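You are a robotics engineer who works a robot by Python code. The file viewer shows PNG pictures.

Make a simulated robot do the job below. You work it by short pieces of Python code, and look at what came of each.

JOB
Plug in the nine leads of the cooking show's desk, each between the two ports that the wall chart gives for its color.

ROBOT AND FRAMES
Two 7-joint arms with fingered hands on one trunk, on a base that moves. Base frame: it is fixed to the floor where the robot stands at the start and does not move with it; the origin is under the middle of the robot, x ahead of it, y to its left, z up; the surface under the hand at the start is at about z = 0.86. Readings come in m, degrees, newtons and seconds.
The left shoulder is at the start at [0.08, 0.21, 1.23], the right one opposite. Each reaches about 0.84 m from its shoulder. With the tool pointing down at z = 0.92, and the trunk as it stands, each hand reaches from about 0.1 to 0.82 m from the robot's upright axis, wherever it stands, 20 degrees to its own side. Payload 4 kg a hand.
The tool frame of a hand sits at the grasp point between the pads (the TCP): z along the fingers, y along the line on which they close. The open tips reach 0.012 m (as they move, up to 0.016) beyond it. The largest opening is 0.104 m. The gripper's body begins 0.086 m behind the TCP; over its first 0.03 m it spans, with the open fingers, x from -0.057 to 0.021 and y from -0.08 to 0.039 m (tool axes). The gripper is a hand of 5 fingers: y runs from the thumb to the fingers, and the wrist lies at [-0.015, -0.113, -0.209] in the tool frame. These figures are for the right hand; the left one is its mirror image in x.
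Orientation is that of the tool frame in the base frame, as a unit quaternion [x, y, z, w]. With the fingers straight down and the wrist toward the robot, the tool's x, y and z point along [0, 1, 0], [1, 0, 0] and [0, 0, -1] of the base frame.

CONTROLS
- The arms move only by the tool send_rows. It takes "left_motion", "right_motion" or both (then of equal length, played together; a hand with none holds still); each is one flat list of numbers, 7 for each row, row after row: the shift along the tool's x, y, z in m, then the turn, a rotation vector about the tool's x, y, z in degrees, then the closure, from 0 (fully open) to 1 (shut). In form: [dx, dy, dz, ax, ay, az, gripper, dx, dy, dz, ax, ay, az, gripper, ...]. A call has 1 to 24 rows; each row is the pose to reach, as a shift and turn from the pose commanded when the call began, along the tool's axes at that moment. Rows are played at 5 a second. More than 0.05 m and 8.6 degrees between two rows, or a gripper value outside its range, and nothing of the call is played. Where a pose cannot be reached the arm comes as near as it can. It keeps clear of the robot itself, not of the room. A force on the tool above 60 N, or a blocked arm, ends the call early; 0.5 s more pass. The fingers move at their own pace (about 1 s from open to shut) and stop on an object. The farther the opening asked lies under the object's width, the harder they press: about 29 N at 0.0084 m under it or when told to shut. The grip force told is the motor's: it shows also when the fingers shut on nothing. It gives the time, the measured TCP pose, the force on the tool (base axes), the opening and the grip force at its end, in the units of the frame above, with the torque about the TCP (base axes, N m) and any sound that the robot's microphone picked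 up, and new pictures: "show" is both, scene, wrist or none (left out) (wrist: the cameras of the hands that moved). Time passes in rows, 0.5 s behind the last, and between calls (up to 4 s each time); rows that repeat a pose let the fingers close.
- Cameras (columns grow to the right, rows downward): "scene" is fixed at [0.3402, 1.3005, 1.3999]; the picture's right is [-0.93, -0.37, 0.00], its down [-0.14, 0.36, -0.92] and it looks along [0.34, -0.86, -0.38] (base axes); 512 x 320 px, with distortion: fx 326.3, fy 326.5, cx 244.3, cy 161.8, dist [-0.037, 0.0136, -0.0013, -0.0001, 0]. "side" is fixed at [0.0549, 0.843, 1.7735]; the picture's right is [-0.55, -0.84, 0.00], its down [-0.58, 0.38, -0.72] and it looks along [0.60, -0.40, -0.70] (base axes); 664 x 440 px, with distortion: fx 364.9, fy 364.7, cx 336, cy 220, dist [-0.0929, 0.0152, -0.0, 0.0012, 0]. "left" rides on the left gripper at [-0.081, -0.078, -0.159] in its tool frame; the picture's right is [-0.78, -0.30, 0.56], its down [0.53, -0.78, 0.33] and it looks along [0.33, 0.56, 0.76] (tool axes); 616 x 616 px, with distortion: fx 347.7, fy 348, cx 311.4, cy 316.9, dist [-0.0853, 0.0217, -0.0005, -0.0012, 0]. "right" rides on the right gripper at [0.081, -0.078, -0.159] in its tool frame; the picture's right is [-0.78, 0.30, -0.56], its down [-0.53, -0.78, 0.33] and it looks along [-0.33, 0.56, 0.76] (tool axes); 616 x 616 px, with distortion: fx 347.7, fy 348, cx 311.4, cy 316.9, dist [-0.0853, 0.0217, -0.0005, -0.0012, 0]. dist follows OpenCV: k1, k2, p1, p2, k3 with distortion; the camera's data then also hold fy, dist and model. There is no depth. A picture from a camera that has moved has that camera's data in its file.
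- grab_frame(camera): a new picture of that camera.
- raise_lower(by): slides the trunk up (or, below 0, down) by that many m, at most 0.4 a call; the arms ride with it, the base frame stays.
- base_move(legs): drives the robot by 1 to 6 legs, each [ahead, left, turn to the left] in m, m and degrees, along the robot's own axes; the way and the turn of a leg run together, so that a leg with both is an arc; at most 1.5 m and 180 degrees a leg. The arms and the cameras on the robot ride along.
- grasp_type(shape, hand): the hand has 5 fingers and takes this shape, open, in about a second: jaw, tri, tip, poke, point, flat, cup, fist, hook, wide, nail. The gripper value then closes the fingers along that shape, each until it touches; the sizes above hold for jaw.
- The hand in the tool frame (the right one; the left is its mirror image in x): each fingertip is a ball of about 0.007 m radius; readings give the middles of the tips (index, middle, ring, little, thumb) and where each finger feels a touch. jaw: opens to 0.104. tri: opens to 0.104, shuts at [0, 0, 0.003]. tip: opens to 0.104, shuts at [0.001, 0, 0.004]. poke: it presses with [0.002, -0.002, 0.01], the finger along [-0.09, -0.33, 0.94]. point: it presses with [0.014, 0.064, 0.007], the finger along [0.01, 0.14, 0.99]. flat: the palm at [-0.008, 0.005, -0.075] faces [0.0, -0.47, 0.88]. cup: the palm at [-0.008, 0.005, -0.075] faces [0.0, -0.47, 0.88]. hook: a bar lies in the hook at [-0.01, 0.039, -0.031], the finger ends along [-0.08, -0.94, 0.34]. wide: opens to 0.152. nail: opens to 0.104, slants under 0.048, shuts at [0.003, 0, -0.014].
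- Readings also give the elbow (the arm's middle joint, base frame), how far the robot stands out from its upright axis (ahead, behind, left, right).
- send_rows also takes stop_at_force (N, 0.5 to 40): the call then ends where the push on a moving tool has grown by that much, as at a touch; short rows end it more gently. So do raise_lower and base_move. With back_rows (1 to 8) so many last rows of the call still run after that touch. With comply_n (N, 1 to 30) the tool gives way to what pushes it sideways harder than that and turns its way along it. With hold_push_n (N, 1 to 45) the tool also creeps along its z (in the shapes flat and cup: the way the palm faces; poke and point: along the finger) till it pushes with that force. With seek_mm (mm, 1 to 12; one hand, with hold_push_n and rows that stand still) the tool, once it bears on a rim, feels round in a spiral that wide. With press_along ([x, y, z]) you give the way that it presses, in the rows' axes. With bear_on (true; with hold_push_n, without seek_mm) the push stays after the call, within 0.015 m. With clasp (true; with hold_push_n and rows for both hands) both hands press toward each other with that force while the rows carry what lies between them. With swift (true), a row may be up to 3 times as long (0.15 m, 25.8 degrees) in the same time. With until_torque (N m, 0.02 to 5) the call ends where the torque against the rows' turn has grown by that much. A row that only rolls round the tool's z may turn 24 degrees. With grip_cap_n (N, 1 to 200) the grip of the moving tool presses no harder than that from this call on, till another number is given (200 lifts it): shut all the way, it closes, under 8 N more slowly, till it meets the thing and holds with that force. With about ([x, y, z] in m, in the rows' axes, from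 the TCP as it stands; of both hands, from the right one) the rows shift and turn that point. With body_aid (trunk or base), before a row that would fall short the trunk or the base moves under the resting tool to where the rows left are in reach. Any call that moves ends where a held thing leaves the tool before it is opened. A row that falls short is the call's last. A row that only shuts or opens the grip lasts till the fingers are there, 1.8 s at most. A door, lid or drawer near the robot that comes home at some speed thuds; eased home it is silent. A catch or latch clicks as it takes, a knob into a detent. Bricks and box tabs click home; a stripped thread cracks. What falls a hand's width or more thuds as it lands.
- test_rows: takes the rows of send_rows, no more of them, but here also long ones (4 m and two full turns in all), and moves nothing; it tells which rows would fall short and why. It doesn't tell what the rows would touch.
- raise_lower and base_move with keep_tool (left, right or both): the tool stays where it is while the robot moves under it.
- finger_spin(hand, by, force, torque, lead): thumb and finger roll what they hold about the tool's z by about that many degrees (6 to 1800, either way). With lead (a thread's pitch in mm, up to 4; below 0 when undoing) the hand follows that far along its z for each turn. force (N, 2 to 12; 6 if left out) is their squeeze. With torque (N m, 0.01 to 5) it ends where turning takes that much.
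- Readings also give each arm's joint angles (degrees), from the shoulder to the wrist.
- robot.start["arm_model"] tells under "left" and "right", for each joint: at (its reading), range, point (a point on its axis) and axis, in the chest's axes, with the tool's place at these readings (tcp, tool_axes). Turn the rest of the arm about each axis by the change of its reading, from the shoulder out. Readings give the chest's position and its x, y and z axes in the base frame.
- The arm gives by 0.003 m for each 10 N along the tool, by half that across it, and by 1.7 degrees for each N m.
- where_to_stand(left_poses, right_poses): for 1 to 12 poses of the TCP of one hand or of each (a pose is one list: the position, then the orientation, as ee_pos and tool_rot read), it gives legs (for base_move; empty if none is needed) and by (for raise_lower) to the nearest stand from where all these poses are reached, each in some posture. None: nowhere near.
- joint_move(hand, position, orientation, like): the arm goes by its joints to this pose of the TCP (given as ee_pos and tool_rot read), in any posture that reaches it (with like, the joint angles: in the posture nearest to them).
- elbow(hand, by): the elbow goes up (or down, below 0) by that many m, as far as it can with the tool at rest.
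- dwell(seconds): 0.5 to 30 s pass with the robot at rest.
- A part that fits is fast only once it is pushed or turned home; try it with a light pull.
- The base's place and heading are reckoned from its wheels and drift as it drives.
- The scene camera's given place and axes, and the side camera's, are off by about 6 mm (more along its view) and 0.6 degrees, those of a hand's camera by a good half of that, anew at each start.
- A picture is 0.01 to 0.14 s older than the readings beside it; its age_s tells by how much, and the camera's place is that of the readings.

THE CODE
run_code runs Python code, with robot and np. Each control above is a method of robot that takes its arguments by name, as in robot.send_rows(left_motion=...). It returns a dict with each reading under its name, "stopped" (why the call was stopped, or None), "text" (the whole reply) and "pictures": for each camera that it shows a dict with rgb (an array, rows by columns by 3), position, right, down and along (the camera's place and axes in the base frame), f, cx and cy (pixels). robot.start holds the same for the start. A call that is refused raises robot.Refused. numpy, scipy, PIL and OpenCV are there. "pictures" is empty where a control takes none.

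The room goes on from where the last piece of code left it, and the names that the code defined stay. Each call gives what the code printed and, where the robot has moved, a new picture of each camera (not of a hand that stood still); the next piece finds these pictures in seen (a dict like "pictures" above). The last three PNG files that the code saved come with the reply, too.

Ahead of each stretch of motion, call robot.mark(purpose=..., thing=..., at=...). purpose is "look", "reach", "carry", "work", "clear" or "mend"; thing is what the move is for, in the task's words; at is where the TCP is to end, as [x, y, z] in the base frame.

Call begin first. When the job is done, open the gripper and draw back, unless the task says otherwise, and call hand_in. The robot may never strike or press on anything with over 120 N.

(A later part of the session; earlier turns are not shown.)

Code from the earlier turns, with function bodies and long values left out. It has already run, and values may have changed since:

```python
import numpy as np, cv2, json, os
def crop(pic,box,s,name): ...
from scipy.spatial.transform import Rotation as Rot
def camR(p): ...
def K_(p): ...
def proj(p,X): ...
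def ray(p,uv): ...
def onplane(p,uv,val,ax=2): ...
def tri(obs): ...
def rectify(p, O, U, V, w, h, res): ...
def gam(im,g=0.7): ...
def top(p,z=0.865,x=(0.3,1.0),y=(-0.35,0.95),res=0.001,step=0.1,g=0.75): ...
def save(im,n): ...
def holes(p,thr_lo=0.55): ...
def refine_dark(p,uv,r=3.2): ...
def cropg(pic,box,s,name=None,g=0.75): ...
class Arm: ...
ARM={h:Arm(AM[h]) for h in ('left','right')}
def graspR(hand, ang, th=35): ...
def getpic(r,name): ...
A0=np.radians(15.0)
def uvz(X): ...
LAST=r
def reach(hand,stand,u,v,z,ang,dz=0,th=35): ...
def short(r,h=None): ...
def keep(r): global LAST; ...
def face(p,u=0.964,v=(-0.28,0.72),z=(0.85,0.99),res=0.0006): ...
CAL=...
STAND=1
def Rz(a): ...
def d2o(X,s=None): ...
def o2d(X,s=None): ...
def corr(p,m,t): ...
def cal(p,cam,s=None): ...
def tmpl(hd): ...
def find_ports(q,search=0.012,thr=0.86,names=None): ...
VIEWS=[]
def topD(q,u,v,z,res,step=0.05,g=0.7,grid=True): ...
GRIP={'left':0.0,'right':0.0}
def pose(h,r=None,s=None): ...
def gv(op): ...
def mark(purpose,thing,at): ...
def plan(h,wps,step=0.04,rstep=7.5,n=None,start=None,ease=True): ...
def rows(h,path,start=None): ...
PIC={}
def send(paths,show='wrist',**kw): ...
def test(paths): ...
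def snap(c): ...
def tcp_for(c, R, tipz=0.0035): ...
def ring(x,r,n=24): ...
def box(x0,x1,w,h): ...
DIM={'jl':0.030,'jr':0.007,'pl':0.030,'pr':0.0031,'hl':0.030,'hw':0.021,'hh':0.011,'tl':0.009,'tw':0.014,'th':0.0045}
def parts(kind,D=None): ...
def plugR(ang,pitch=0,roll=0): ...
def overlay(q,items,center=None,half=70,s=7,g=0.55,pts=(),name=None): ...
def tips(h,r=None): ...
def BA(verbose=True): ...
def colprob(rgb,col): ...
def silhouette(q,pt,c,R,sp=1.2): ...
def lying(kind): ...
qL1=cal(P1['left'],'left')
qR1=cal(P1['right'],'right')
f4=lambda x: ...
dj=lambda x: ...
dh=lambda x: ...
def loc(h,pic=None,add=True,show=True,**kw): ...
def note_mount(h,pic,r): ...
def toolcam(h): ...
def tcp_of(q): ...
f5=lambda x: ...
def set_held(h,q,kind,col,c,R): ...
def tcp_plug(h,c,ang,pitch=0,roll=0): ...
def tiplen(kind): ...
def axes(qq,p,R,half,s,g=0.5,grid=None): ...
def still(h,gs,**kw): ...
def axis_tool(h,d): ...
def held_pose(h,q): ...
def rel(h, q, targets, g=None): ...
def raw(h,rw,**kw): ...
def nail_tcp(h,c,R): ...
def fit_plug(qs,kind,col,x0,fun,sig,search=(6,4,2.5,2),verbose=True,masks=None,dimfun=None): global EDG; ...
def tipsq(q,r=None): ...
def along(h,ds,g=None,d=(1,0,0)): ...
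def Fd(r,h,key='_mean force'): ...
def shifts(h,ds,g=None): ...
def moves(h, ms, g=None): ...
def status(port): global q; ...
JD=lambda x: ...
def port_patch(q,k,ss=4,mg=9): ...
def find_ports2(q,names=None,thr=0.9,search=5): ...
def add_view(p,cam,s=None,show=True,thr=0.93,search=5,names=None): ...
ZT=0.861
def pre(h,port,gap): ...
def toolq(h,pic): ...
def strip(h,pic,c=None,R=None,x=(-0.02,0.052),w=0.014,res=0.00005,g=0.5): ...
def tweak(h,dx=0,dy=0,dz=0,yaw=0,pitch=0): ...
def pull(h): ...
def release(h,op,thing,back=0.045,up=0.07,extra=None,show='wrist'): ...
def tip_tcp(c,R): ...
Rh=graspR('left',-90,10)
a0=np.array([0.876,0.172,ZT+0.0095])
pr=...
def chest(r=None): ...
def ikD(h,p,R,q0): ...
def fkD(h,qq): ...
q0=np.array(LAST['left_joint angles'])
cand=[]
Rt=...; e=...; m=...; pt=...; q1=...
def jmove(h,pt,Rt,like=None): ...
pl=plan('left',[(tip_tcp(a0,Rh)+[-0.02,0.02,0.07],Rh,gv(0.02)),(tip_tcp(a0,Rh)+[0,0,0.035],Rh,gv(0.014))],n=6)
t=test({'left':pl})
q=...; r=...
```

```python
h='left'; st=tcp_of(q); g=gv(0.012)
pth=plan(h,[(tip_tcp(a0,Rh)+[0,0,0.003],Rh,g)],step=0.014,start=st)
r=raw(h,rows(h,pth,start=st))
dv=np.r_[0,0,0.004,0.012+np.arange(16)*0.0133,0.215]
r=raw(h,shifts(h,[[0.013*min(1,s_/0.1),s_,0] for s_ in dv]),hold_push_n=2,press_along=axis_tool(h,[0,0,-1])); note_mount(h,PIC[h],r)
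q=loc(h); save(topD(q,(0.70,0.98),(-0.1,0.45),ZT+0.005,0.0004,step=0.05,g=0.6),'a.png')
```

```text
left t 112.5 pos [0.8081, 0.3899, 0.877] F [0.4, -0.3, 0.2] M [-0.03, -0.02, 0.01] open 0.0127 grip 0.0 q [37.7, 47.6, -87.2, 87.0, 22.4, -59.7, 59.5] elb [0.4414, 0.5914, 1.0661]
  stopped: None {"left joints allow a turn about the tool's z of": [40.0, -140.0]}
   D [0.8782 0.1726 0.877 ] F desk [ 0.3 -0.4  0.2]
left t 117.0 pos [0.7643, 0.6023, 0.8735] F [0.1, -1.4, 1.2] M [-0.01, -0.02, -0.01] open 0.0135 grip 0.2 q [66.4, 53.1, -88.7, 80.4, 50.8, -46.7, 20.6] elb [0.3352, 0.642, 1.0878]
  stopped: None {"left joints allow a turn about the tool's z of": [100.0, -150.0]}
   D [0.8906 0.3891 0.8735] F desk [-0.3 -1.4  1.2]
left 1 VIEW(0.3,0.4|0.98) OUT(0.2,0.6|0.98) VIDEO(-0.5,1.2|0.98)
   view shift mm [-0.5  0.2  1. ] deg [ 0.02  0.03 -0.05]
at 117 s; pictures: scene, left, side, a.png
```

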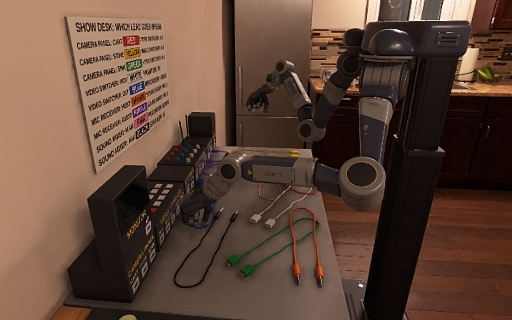

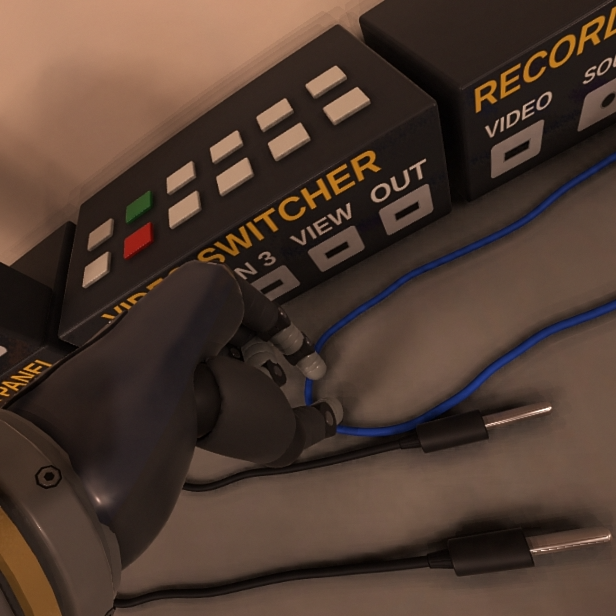

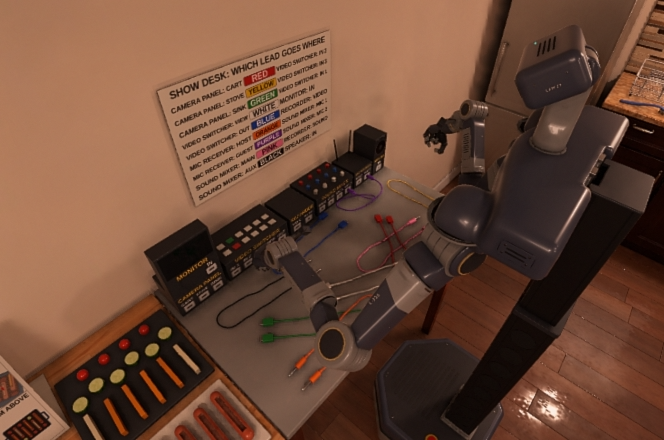

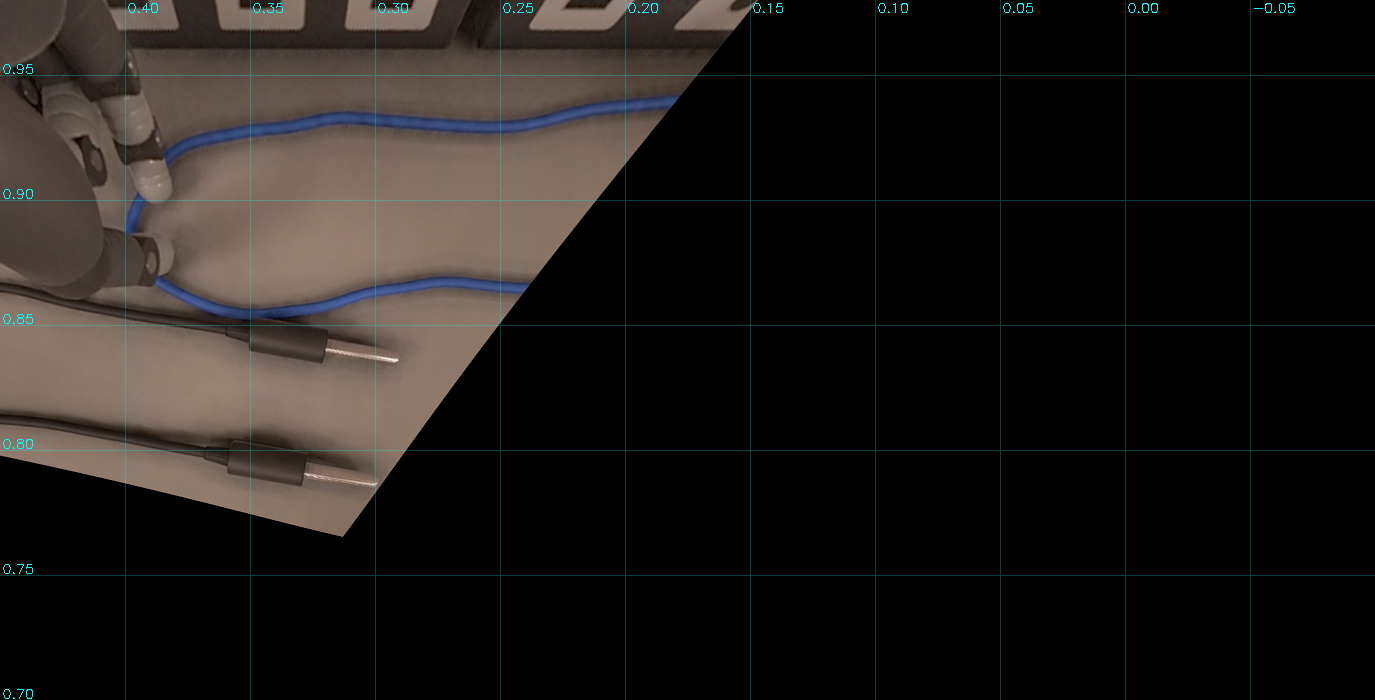

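```python
def sideview(u=(0.5,1.0),v=(-0.3,0.7),res=0.0008,n=3,step=0.1):
    S=[robot.grab_frame(camera='side')['pictures']['side'] for i in range(n)]; a=dict(S[0]); a['rgb']=np.mean([s['rgb'] for s in S],0).astype(np.uint8)
    global QS; QS=cal(a,'side'); return topD(QS,u,v,ZT+0.005,res,step=step,g=0.6)
save(sideview((0.7,1.0),(-0.25,0.45),0.0005,step=0.05),'a.png')
```

```text
at 117 s; pictures: a.png
```

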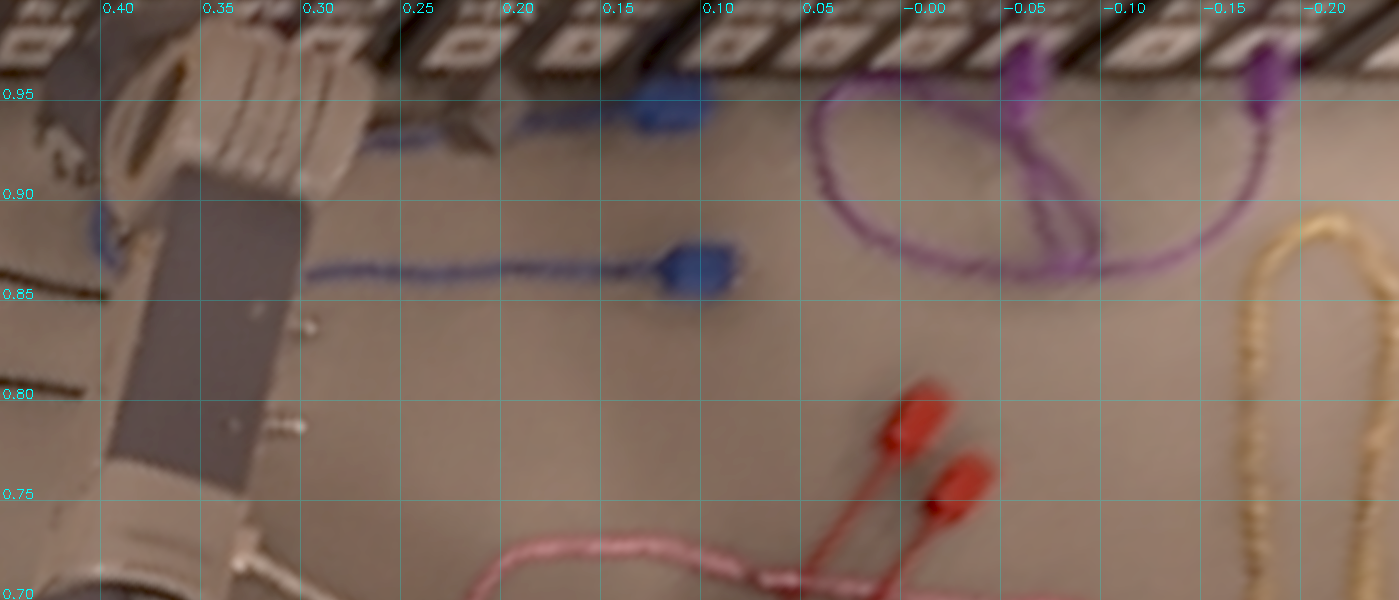

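```python
Rs=graspR(h,0,24); s0=np.array([0.935,0.156,ZT+0.0095]); p,R=pose(h)
pth=[(p+[0,-0.004,0.008],R,GRIP[h]),(p+[0,-0.012,0.03],R,GRIP[h])]
pth+=plan(h,[(np.array([0.885,0.27,0.93]),graspR(h,-50,16),gv(0.004)),(tip_tcp(s0,Rs)+[-0.02,0,0.04],Rs,gv(0.002))],start=pth[-1][:2])
t=test({h:pth})
if 'every row is in reach' in t['text']:
    mark('mend','blue lead',tip_tcp(s0,Rs)); r=send({h:pth}); note_mount(h,PIC[h],r)
    q=loc(h); save(topD(q,(0.78,0.98),(0.0,0.35),ZT+0.004,0.0003,step=0.02,g=0.55),'a.png'); print(r['left_fingertips'])
```

```text
every row is in reach
left fingertips at the last pose, as now bent (base frame): [[0.844, 0.396, 0.91], [0.82, 0.373, 0.953], [0.804, 0.365, 0.953], [0.791, 0.36, 0.955], [0.85, 0.37, 0.91]]
left t 121.3 pos [0.8462, 0.3833, 0.9135] F [0.3, -0.6, 0.0] M [-0.01, -0.02, -0.02] open 0.0022 grip 0.0 q [-8.4, 52.7, -56.7, 55.7, 1.0, -107.2, 143.8] elb [0.5483, 0.4428, 1.0781]
  stopped: None {"left joints allow a turn about the tool's z of": [360.0, -50.0]}
   D [0.9133 0.1564 0.9135] err mm [-0.2 -0.3 -0.4] deg [-0.   0.3 -0.4] rows 16
left 1 STOVE(0.7,0.1|0.95) IN1(1.1,0.4|0.96) IN2(1.2,0.4|0.97) IN3(1.2,0.5|0.96) VIEW(1.2,0.3|0.97) OUT(1.2,0.2|0.96) VIDEO(1.2,-0.4|0.97) SOUND(1.2,-0.6|0.97) MAIN(0.4,-2.5|0.94) MON(4.0,3.4|0.93)
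   view shift mm [-1.5 -1.   2.1] deg [-0.04  0.07 -0.04]
[[-0.001, 0.0092, 0.0047], [0.0086, -0.0027, -0.0471], [0.0255, -0.0074, -0.0543], [0.0371, -0.0074, -0.0627], [-0.0001, -0.0096, 0.0035]]
at 121 s; pictures: scene, left, side, a.png
```

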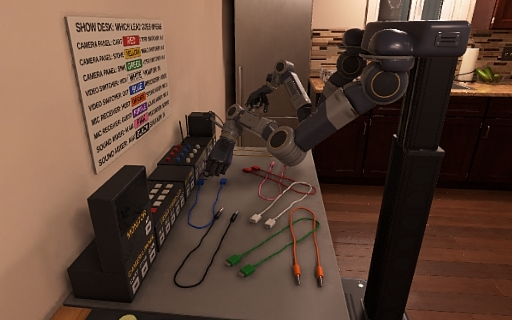

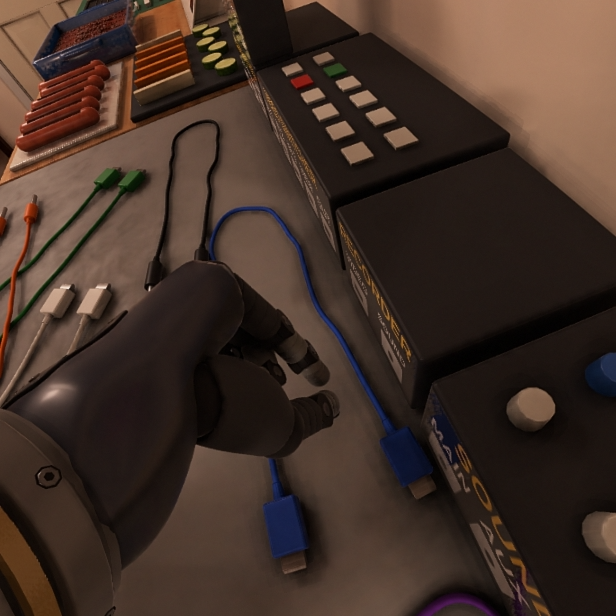

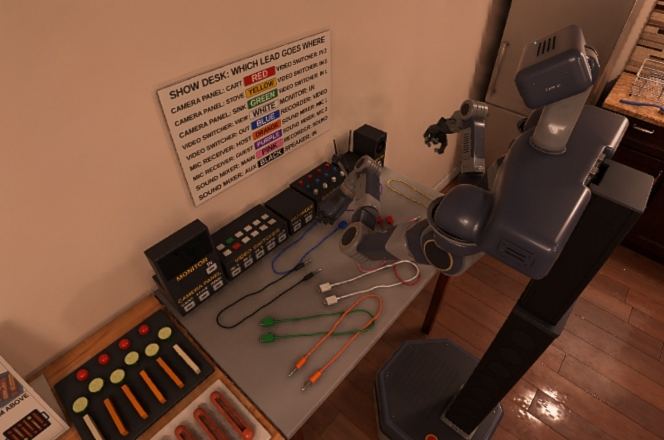

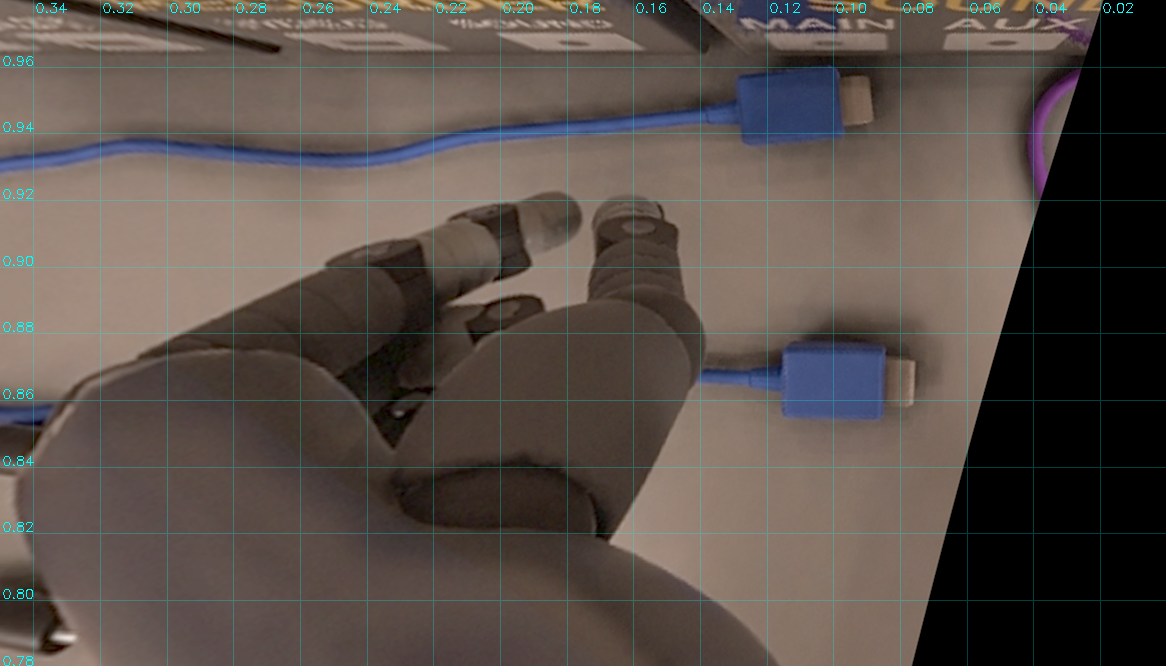

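```python
_pp=port_patch
def port_patch(q,k,ss=4,mg=9):
    d=CAL['port'][k]-q['position']
    return None if d[0]/np.linalg.norm(d)<0.11 else _pp(q,k,ss,mg)
VIEWS.pop(); q=loc(h); st=tcp_of(q); s0=np.array([0.9535,0.157,ZT+0.0095])
pth=plan(h,[(tip_tcp(s0,Rs)+[-0.002,0,0.025],Rs),(tip_tcp(s0,Rs)+[0,0,0.002],Rs)],step=0.01,start=st)
r=raw(h,rows(h,pth,start=st),stop_at_force=5)
if not r['stopped']:
    r=raw(h,shifts(h,[[-s_,0,0] for s_ in (0,0.003,0.01,0.02,0.03,0.04,0.05,0.057,0.06)]),hold_push_n=2,press_along=axis_tool(h,[0,0,-1])); note_mount(h,PIC[h],r)
q=loc(h); save(topD(q,(0.78,0.98),(0.0,0.35),ZT+0.004,0.0003,step=0.02,g=0.55),'a.png')
```

```text
left 1 VIEW(1.2,0.3|0.97) OUT(1.2,0.2|0.96) VIDEO(1.2,-0.4|0.97) SOUND(1.2,-0.6|0.97) MAIN(0.4,-2.5|0.94)
   view shift mm [-1.1 -1.1  2.1] deg [-0.05 -0.    0.01]
left t 124.3 pos [0.883, 0.396, 0.8745] F [0.1, -0.9, 0.2] M [0.0, -0.03, -0.02] open 0.0022 grip 0.1 q [-13.7, 55.8, -54.2, 37.7, 1.5, -94.5, 144.1] elb [0.5599, 0.4231, 1.0919]
  stopped: None {"left joints allow a turn about the tool's z of": [260.0, -40.0]}
   D [0.9522 0.1592 0.8745] F desk [-0.1 -0.9  0.2]
left t 126.4 pos [0.8246, 0.3807, 0.8726] F [0.3, 0.2, 1.6] M [-0.03, -0.03, 0.04] open 0.0022 grip 0.1 q [-8.2, 46.5, -56.4, 56.8, -2.8, -104.6, 146.4] elb [0.5247, 0.4407, 1.0544]
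  stopped: None {'left_touch': [None, None, None, None, [0.0067, -0.0115, 0.0108]], "left joints allow a turn about the tool's z of": [360.0, -40.0]}
   D [0.8918 0.1594 0.8726] F desk [0.3 0.1 1.6]
left 1 STOVE(-0.6,0.3|0.95) SINK(2.3,3.3|0.96) IN1(-0.8,0.1|0.97) IN2(-0.8,0.1|0.97) IN3(-0.8,0.1|0.97) VIEW(-0.9,0.1|0.97) OUT(-0.9,0.1|0.96) VIDEO(-1.6,-0.9|0.98) SOUND(-2.4,-1.9|0.97) MAIN(-3.0,-3.5|0.95)
   view shift mm [ 0.1 -1.9  0.8] deg [0.03 0.03 0.03]
at 126 s; pictures: scene, left, side, a.png
```

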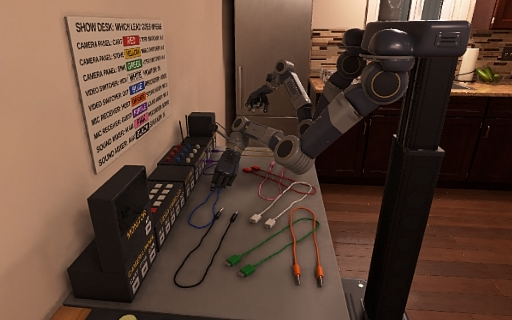

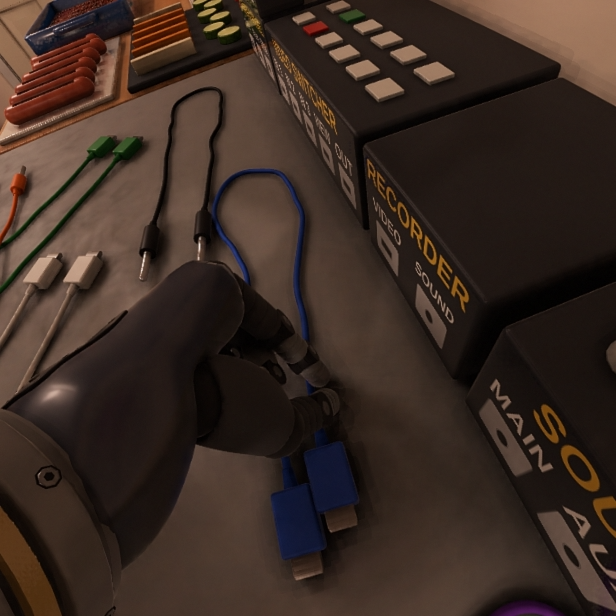

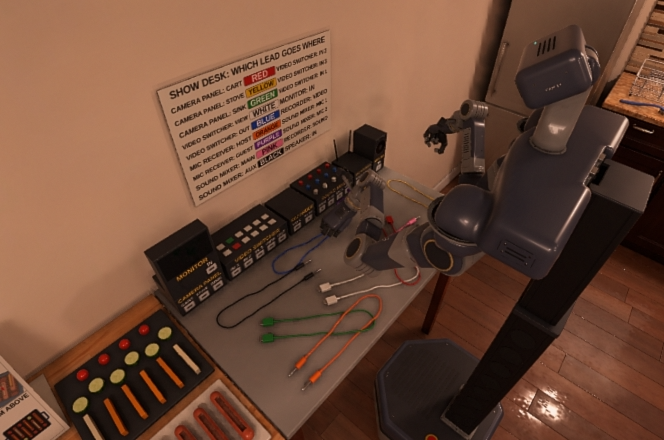

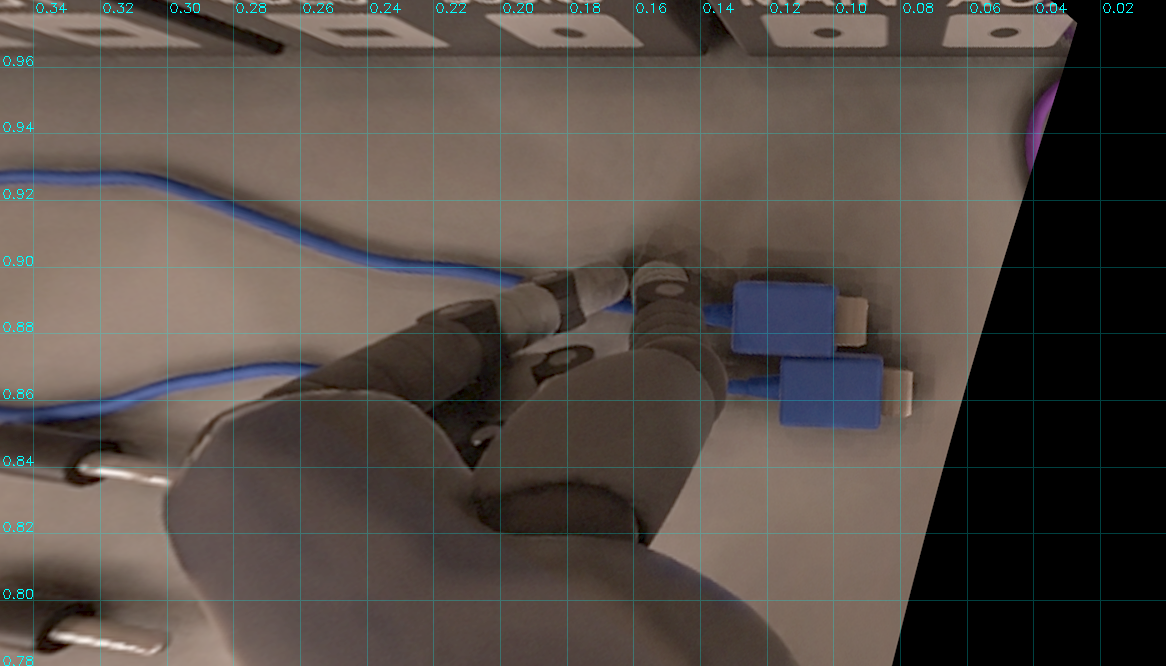

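```python
VIEWS[-1]['obs'].pop('SINK',None)
st=tcp_of(q); s1=np.array([0.8755,0.153,ZT+0.0095]); t1=tip_tcp(s1,Rs)
pth=[(st[0]+[0,0,0.007],Rs,GRIP[h]),(st[0]+[-0.004,-0.001,0.014],Rs,GRIP[h]),(t1+[0.002,0,0.014],Rs,GRIP[h]),(t1+[0,0,0.009],Rs,GRIP[h]),(t1+[0,0,0.0035],Rs,GRIP[h])]
r=raw(h,rows(h,pth,start=st))
r=raw(h,shifts(h,[[-s_,0,0] for s_ in (0,0,0.004,0.012,0.022,0.032,0.041,0.046)]),hold_push_n=2,press_along=axis_tool(h,[0,0,-1])); note_mount(h,PIC[h],r)
q=loc(h); save(topD(q,(0.76,0.98),(0.0,0.35),ZT+0.004,0.0003,step=0.02,g=0.55),'a.png')
```

```text
left t 127.9 pos [0.8076, 0.3726, 0.874] F [0.4, 0.1, 0.0] M [0.04, -0.02, 0.01] open 0.0003 grip 0.1 q [-8.1, 44.5, -56.4, 60.7, -4.2, -107.7, 147.7] elb [0.5171, 0.4402, 1.0495]
  stopped: None {"left joints allow a turn about the tool's z of": [360.0, -40.0]}
   D [0.8733 0.156  0.874 ] F desk [ 0.4 -0.   0. ]
left t 130.0 pos [0.7642, 0.3612, 0.8723] F [1.0, 0.4, 2.2] M [-0.05, -0.02, 0.0] open 0.0016 grip 0.1 q [-6.1, 38.1, -58.2, 70.6, -7.7, -113.2, 149.4] elb [0.4925, 0.4436, 1.0269]
  stopped: None {'left_touch': [None, None, None, None, [0.0046, -0.0114, 0.0117]], "left joints allow a turn about the tool's z of": [360.0, -90.0]}
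   D [0.8284 0.1561 0.8723] F desk [1.1 0.1 2.2]
left 1 CART(-0.6,-0.4|0.96) STOVE(-0.6,-0.3|0.97) SINK(-0.7,-0.6|0.99) IN1(-0.7,-0.6|0.99) IN2(-0.7,-0.6|0.99) IN3(-0.6,-0.5|0.99) VIEW(-0.7,-0.6|0.99) OUT(-0.7,-0.6|0.99) VIDEO(-0.8,-0.7|0.98) SOUND(-1.0,-0.9|0.98)
   view shift mm [ 0.1 -0.4 -0.1] deg [-0.04  0.05  0.04]
at 130 s; pictures: scene, left, side, a.png
```

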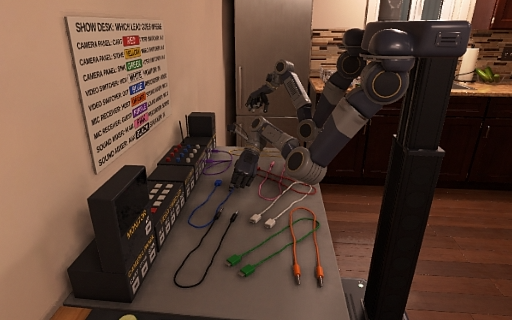

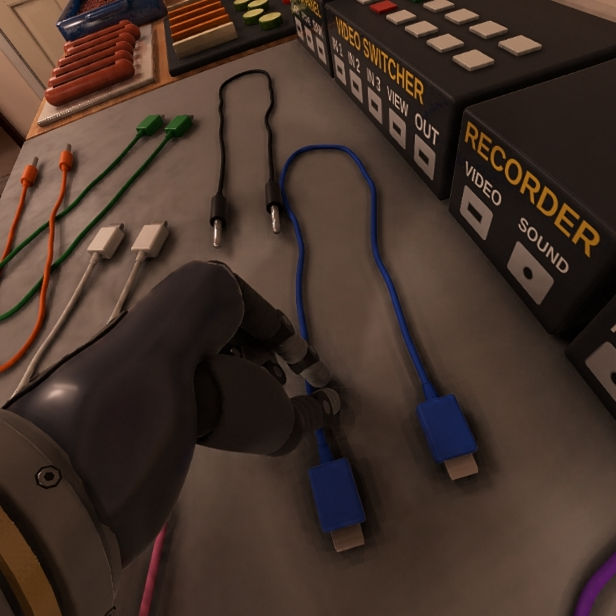

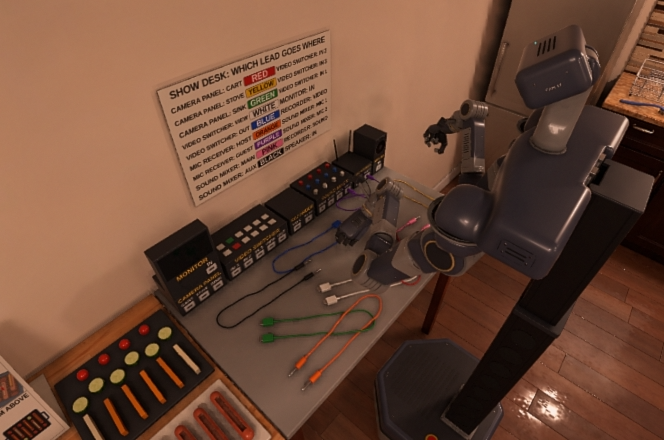

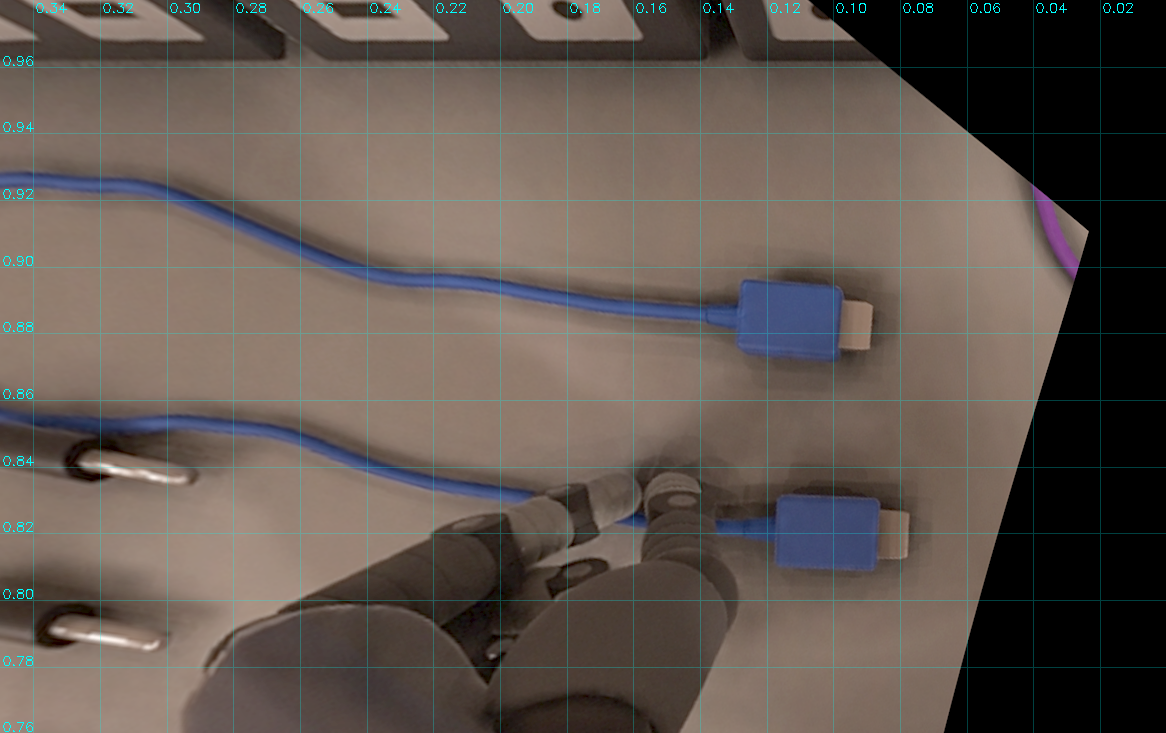

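```python
BA(); q=loc(h,add=False,show=False); QB=q
fh=lambda x:(np.array([x[0],x[1],ZT+x[5]/2]),plugR(x[2])); dh2=lambda x:dict(DIM,hl=x[3],hw=x[4],hh=x[5])
xi=fit_plug(q,'h','blue',[0.884,0.113,-94,0.03,0.021,0.011],fh,[.005,.005,5,.003,.003,.003],dimfun=dh2)
xo=fit_plug(q,'h','blue',[0.820,0.1015,-91,0.03,0.021,0.011],fh,[.005,.005,5,.003,.003,.003],dimfun=dh2)
a=overlay(q,[('h',*fh(xi))],half=60,s=8); b=overlay(q,[('h',*fh(xo))],half=60,s=8); save(np.hstack([a,b]),'a.png')
```

```text
left mount mm [-0.5 -2.8  0.4] deg [ 0.02 -0.04 -0.18] sd [0.6 0.5 0.8] [0.05 0.06 0.06]
right mount mm [ 0.5  2.9 -5.2] deg [0.08 0.28 0.36] sd [0.4 0.5 0.8] [0.07 0.04 0.05]
stand 1 [ 0.004  -0.0032] 14.96 sd [0.0005 0.0009 0.0011] port z 0.8831 0.0009 MON z 0.9629
rms px [0.27, 0.19, 0.05, 0.04, 0.06, 0.14, 0.12, 0.04] view d mm [0.8, 1.7, 0.9, 1.0, 0.4, 1.8, 1.2, 1.0]
blue fit [  0.883    0.1124 -94.4152   0.0281   0.0199   0.0114] n 163 inl 136 med px 0.2
blue fit [  0.8206   0.101  -92.3996   0.0289   0.0203   0.0118] n 172 inl 154 med px 0.15
crop origin 384 367 scale 8
crop origin 276 434 scale 8
at 130 s; pictures: a.png
```

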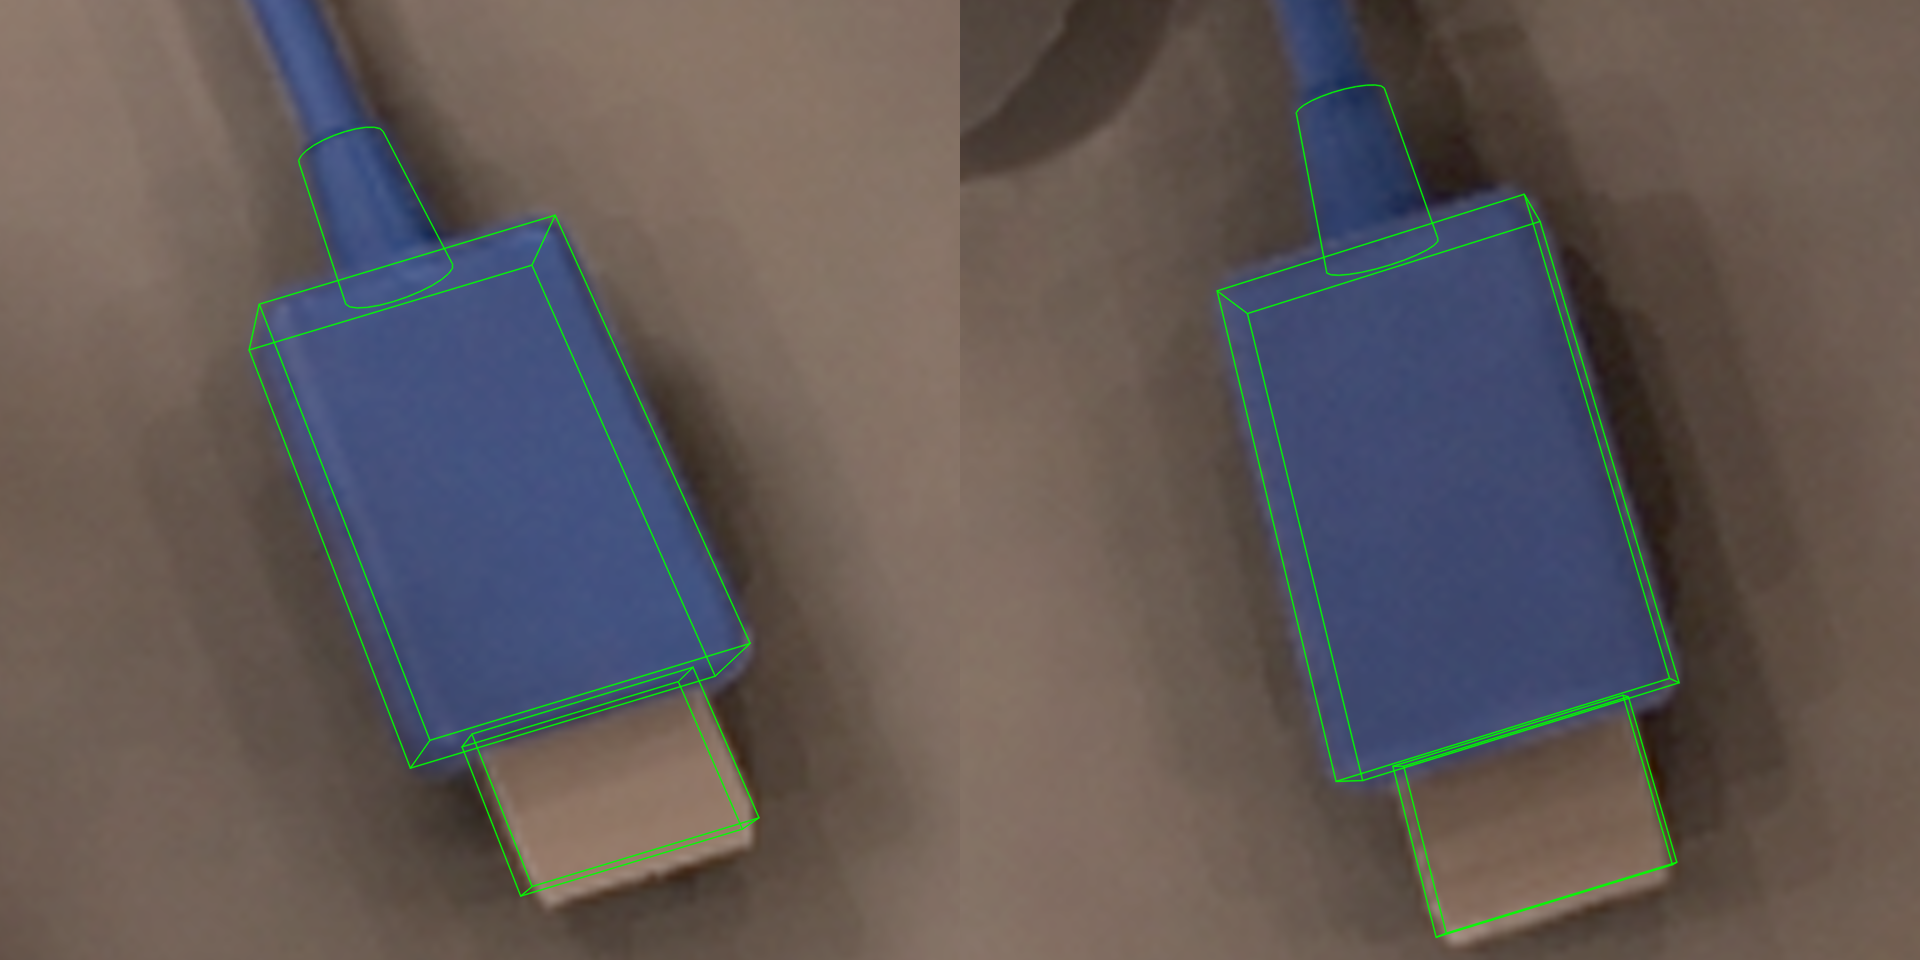

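```python
save(sideview(),'a.png')
pic=snap('left'); save(gam(pic['rgb'],0.6),'b.png')
print(LAST['text'])
```

```text
t: 130.0
left_ee_pos: [0.7642, 0.3612, 0.8723]
left_tool_rot: [-0.13, 0.969, 0.028, 0.209]
left_wrist_force: [1.0, 0.4, 2.2]
left_moment: [-0.05, -0.02, 0.0]
left_opening: 0.0016
left_grip_force: 0.1
left_shape: tip
left_fingertips: [[-0.001, 0.0093, 0.0034], [0.0086, -0.0027, -0.0471], [0.0255, -0.0074, -0.0543], [0.0371, -0.0074, -0.0627], [-0.0011, -0.0088, 0.0028]]
left_touch: [-, -, -, -, [0.0046, -0.0114, 0.0117]]
left_joint angles: [-6.1, 38.1, -58.2, 70.6, -7.7, -113.2, 149.4]
left_elbow: [0.4925, 0.4436, 1.0269]
right_ee_pos: [0.8276, -0.0959, 1.0192]
right_tool_rot: [0.74, 0.671, 0.03, -0.03]
right_wrist_force: [-0.4, 0.2, 1.0]
right_moment: [0.0, 0.02, 0.02]
right_opening: 0.0243
right_grip_force: 0.0
right_shape: nail
right_fingertips: [[0.0011, 0.0198, -0.0135], [-0.0086, -0.0034, -0.0486], [-0.0247, -0.0066, -0.055], [-0.0356, -0.008, -0.063], [0.0012, -0.0196, -0.015]]
right_joint angles: [15.1, 29.4, 25.2, 110.5, 4.3, -103.8, -17.4]
right_elbow: [0.5564, 0.0028, 1.0001]
left joints allow a turn about the tool's z of: [360.0, -90.0]
trunk travel left (down, up): [-0.645, 0.195]
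robot x, y, heading: [0.2962, 0.181, 14.2]
stands out: [0.513, 0.27, 0.28, 0.471]
chest position: [0.2965, 0.1797, 1.2699]
chest axes: [[0.9691, 0.2467, -0.0023], [-0.2467, 0.9691, 0.0008], [0.0024, -0.0002, 1.0]]
at 130 s; pictures: a.png, b.png
```

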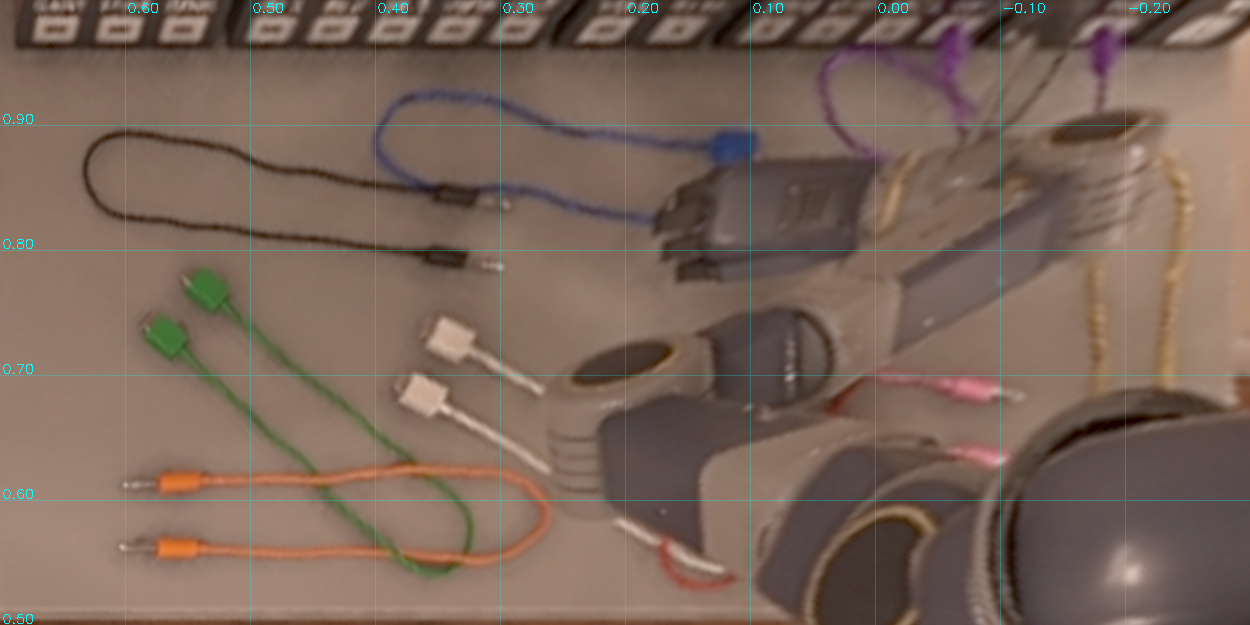

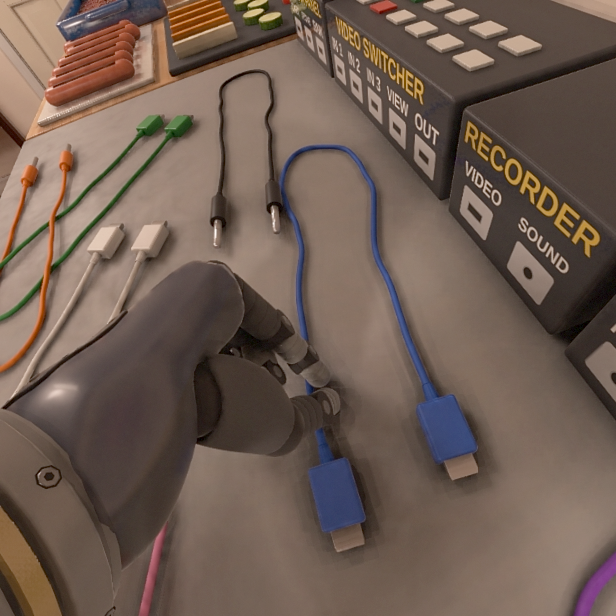

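```python
DIM.update(hl=0.0295,hw=0.0203,hh=0.011)
print(type(A0), A0.keys() if isinstance(A0,dict) else A0.shape)
save(topD(cal(A0,'side'),(0.5,1.0),(-0.32,0.72),ZT+0.004,0.0008,step=0.1,g=0.6),'a.png')
save(topD(qR1,(0.5,1.0),(-0.32,0.4),ZT+0.004,0.0006,step=0.1,g=0.6),'b.png')
save(topD(qL1,(0.5,1.0),(-0.05,0.72),ZT+0.004,0.0006,step=0.1,g=0.6),'c.png')
```

```text
<class 'numpy.float64'> ()
Traceback (most recent call last):
  File "code75", line 4, in <module>
    save(topD(cal(A0,'side'),(0.5,1.0),(-0.32,0.72),ZT+0.004,0.0008,step=0.1,g=0.6),'a.png')
              ~~~^^^^^^^^^^^
  File "code14", line 20, in cal
    return corr(p,CAL['mount'][cam],CAL['stand'][STAND if s is None else s])
  File "code14", line 15, in corr
    Rc=camR(p).T; pos=p['position']+Rc@m[:3]; Rc=Rc@Rot.from_rotvec(m[3:]).as_matrix()
       ~~~~^^^
  File "code2", line 5, in camR
    M=np.array([p['right'],p['down'],p['along']]); u,s,vt=np.linalg.svd(M); return u@vt
                ~^^^^^^^^^
IndexError: invalid index to scalar variable.
at 130 s; pictures: none, as the robot has not moved
```

```python
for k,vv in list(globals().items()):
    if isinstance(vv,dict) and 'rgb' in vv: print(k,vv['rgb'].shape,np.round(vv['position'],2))
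save(topD(cal(robot.start['pictures']['side'],'side'),(0.5,1.0),(-0.32,0.72),ZT+0.004,0.0008,step=0.1,g=0.6),'a.png')
save(topD(qR1,(0.5,1.0),(-0.32,0.4),ZT+0.004,0.0006,step=0.1,g=0.6),'b.png')
save(topD(qL1,(0.5,1.0),(-0.05,0.72),ZT+0.004,0.0006,step=0.1,g=0.6),'c.png')
```

```text
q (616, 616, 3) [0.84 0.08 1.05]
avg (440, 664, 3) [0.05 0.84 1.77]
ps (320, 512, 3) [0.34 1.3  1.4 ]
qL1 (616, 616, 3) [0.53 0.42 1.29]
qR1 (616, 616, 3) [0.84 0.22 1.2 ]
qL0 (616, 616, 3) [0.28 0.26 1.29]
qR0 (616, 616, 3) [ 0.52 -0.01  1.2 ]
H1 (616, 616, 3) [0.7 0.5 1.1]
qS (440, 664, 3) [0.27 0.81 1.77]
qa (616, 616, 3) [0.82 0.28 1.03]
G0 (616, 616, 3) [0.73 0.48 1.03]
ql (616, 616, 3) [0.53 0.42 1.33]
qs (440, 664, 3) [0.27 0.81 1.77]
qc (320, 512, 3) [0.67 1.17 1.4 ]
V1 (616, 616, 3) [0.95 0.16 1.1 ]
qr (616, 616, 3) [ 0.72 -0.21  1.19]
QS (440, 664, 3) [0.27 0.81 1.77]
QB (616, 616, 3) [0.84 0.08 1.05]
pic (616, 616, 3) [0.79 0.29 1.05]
at 130 s; pictures: a.png, b.png, c.png
```

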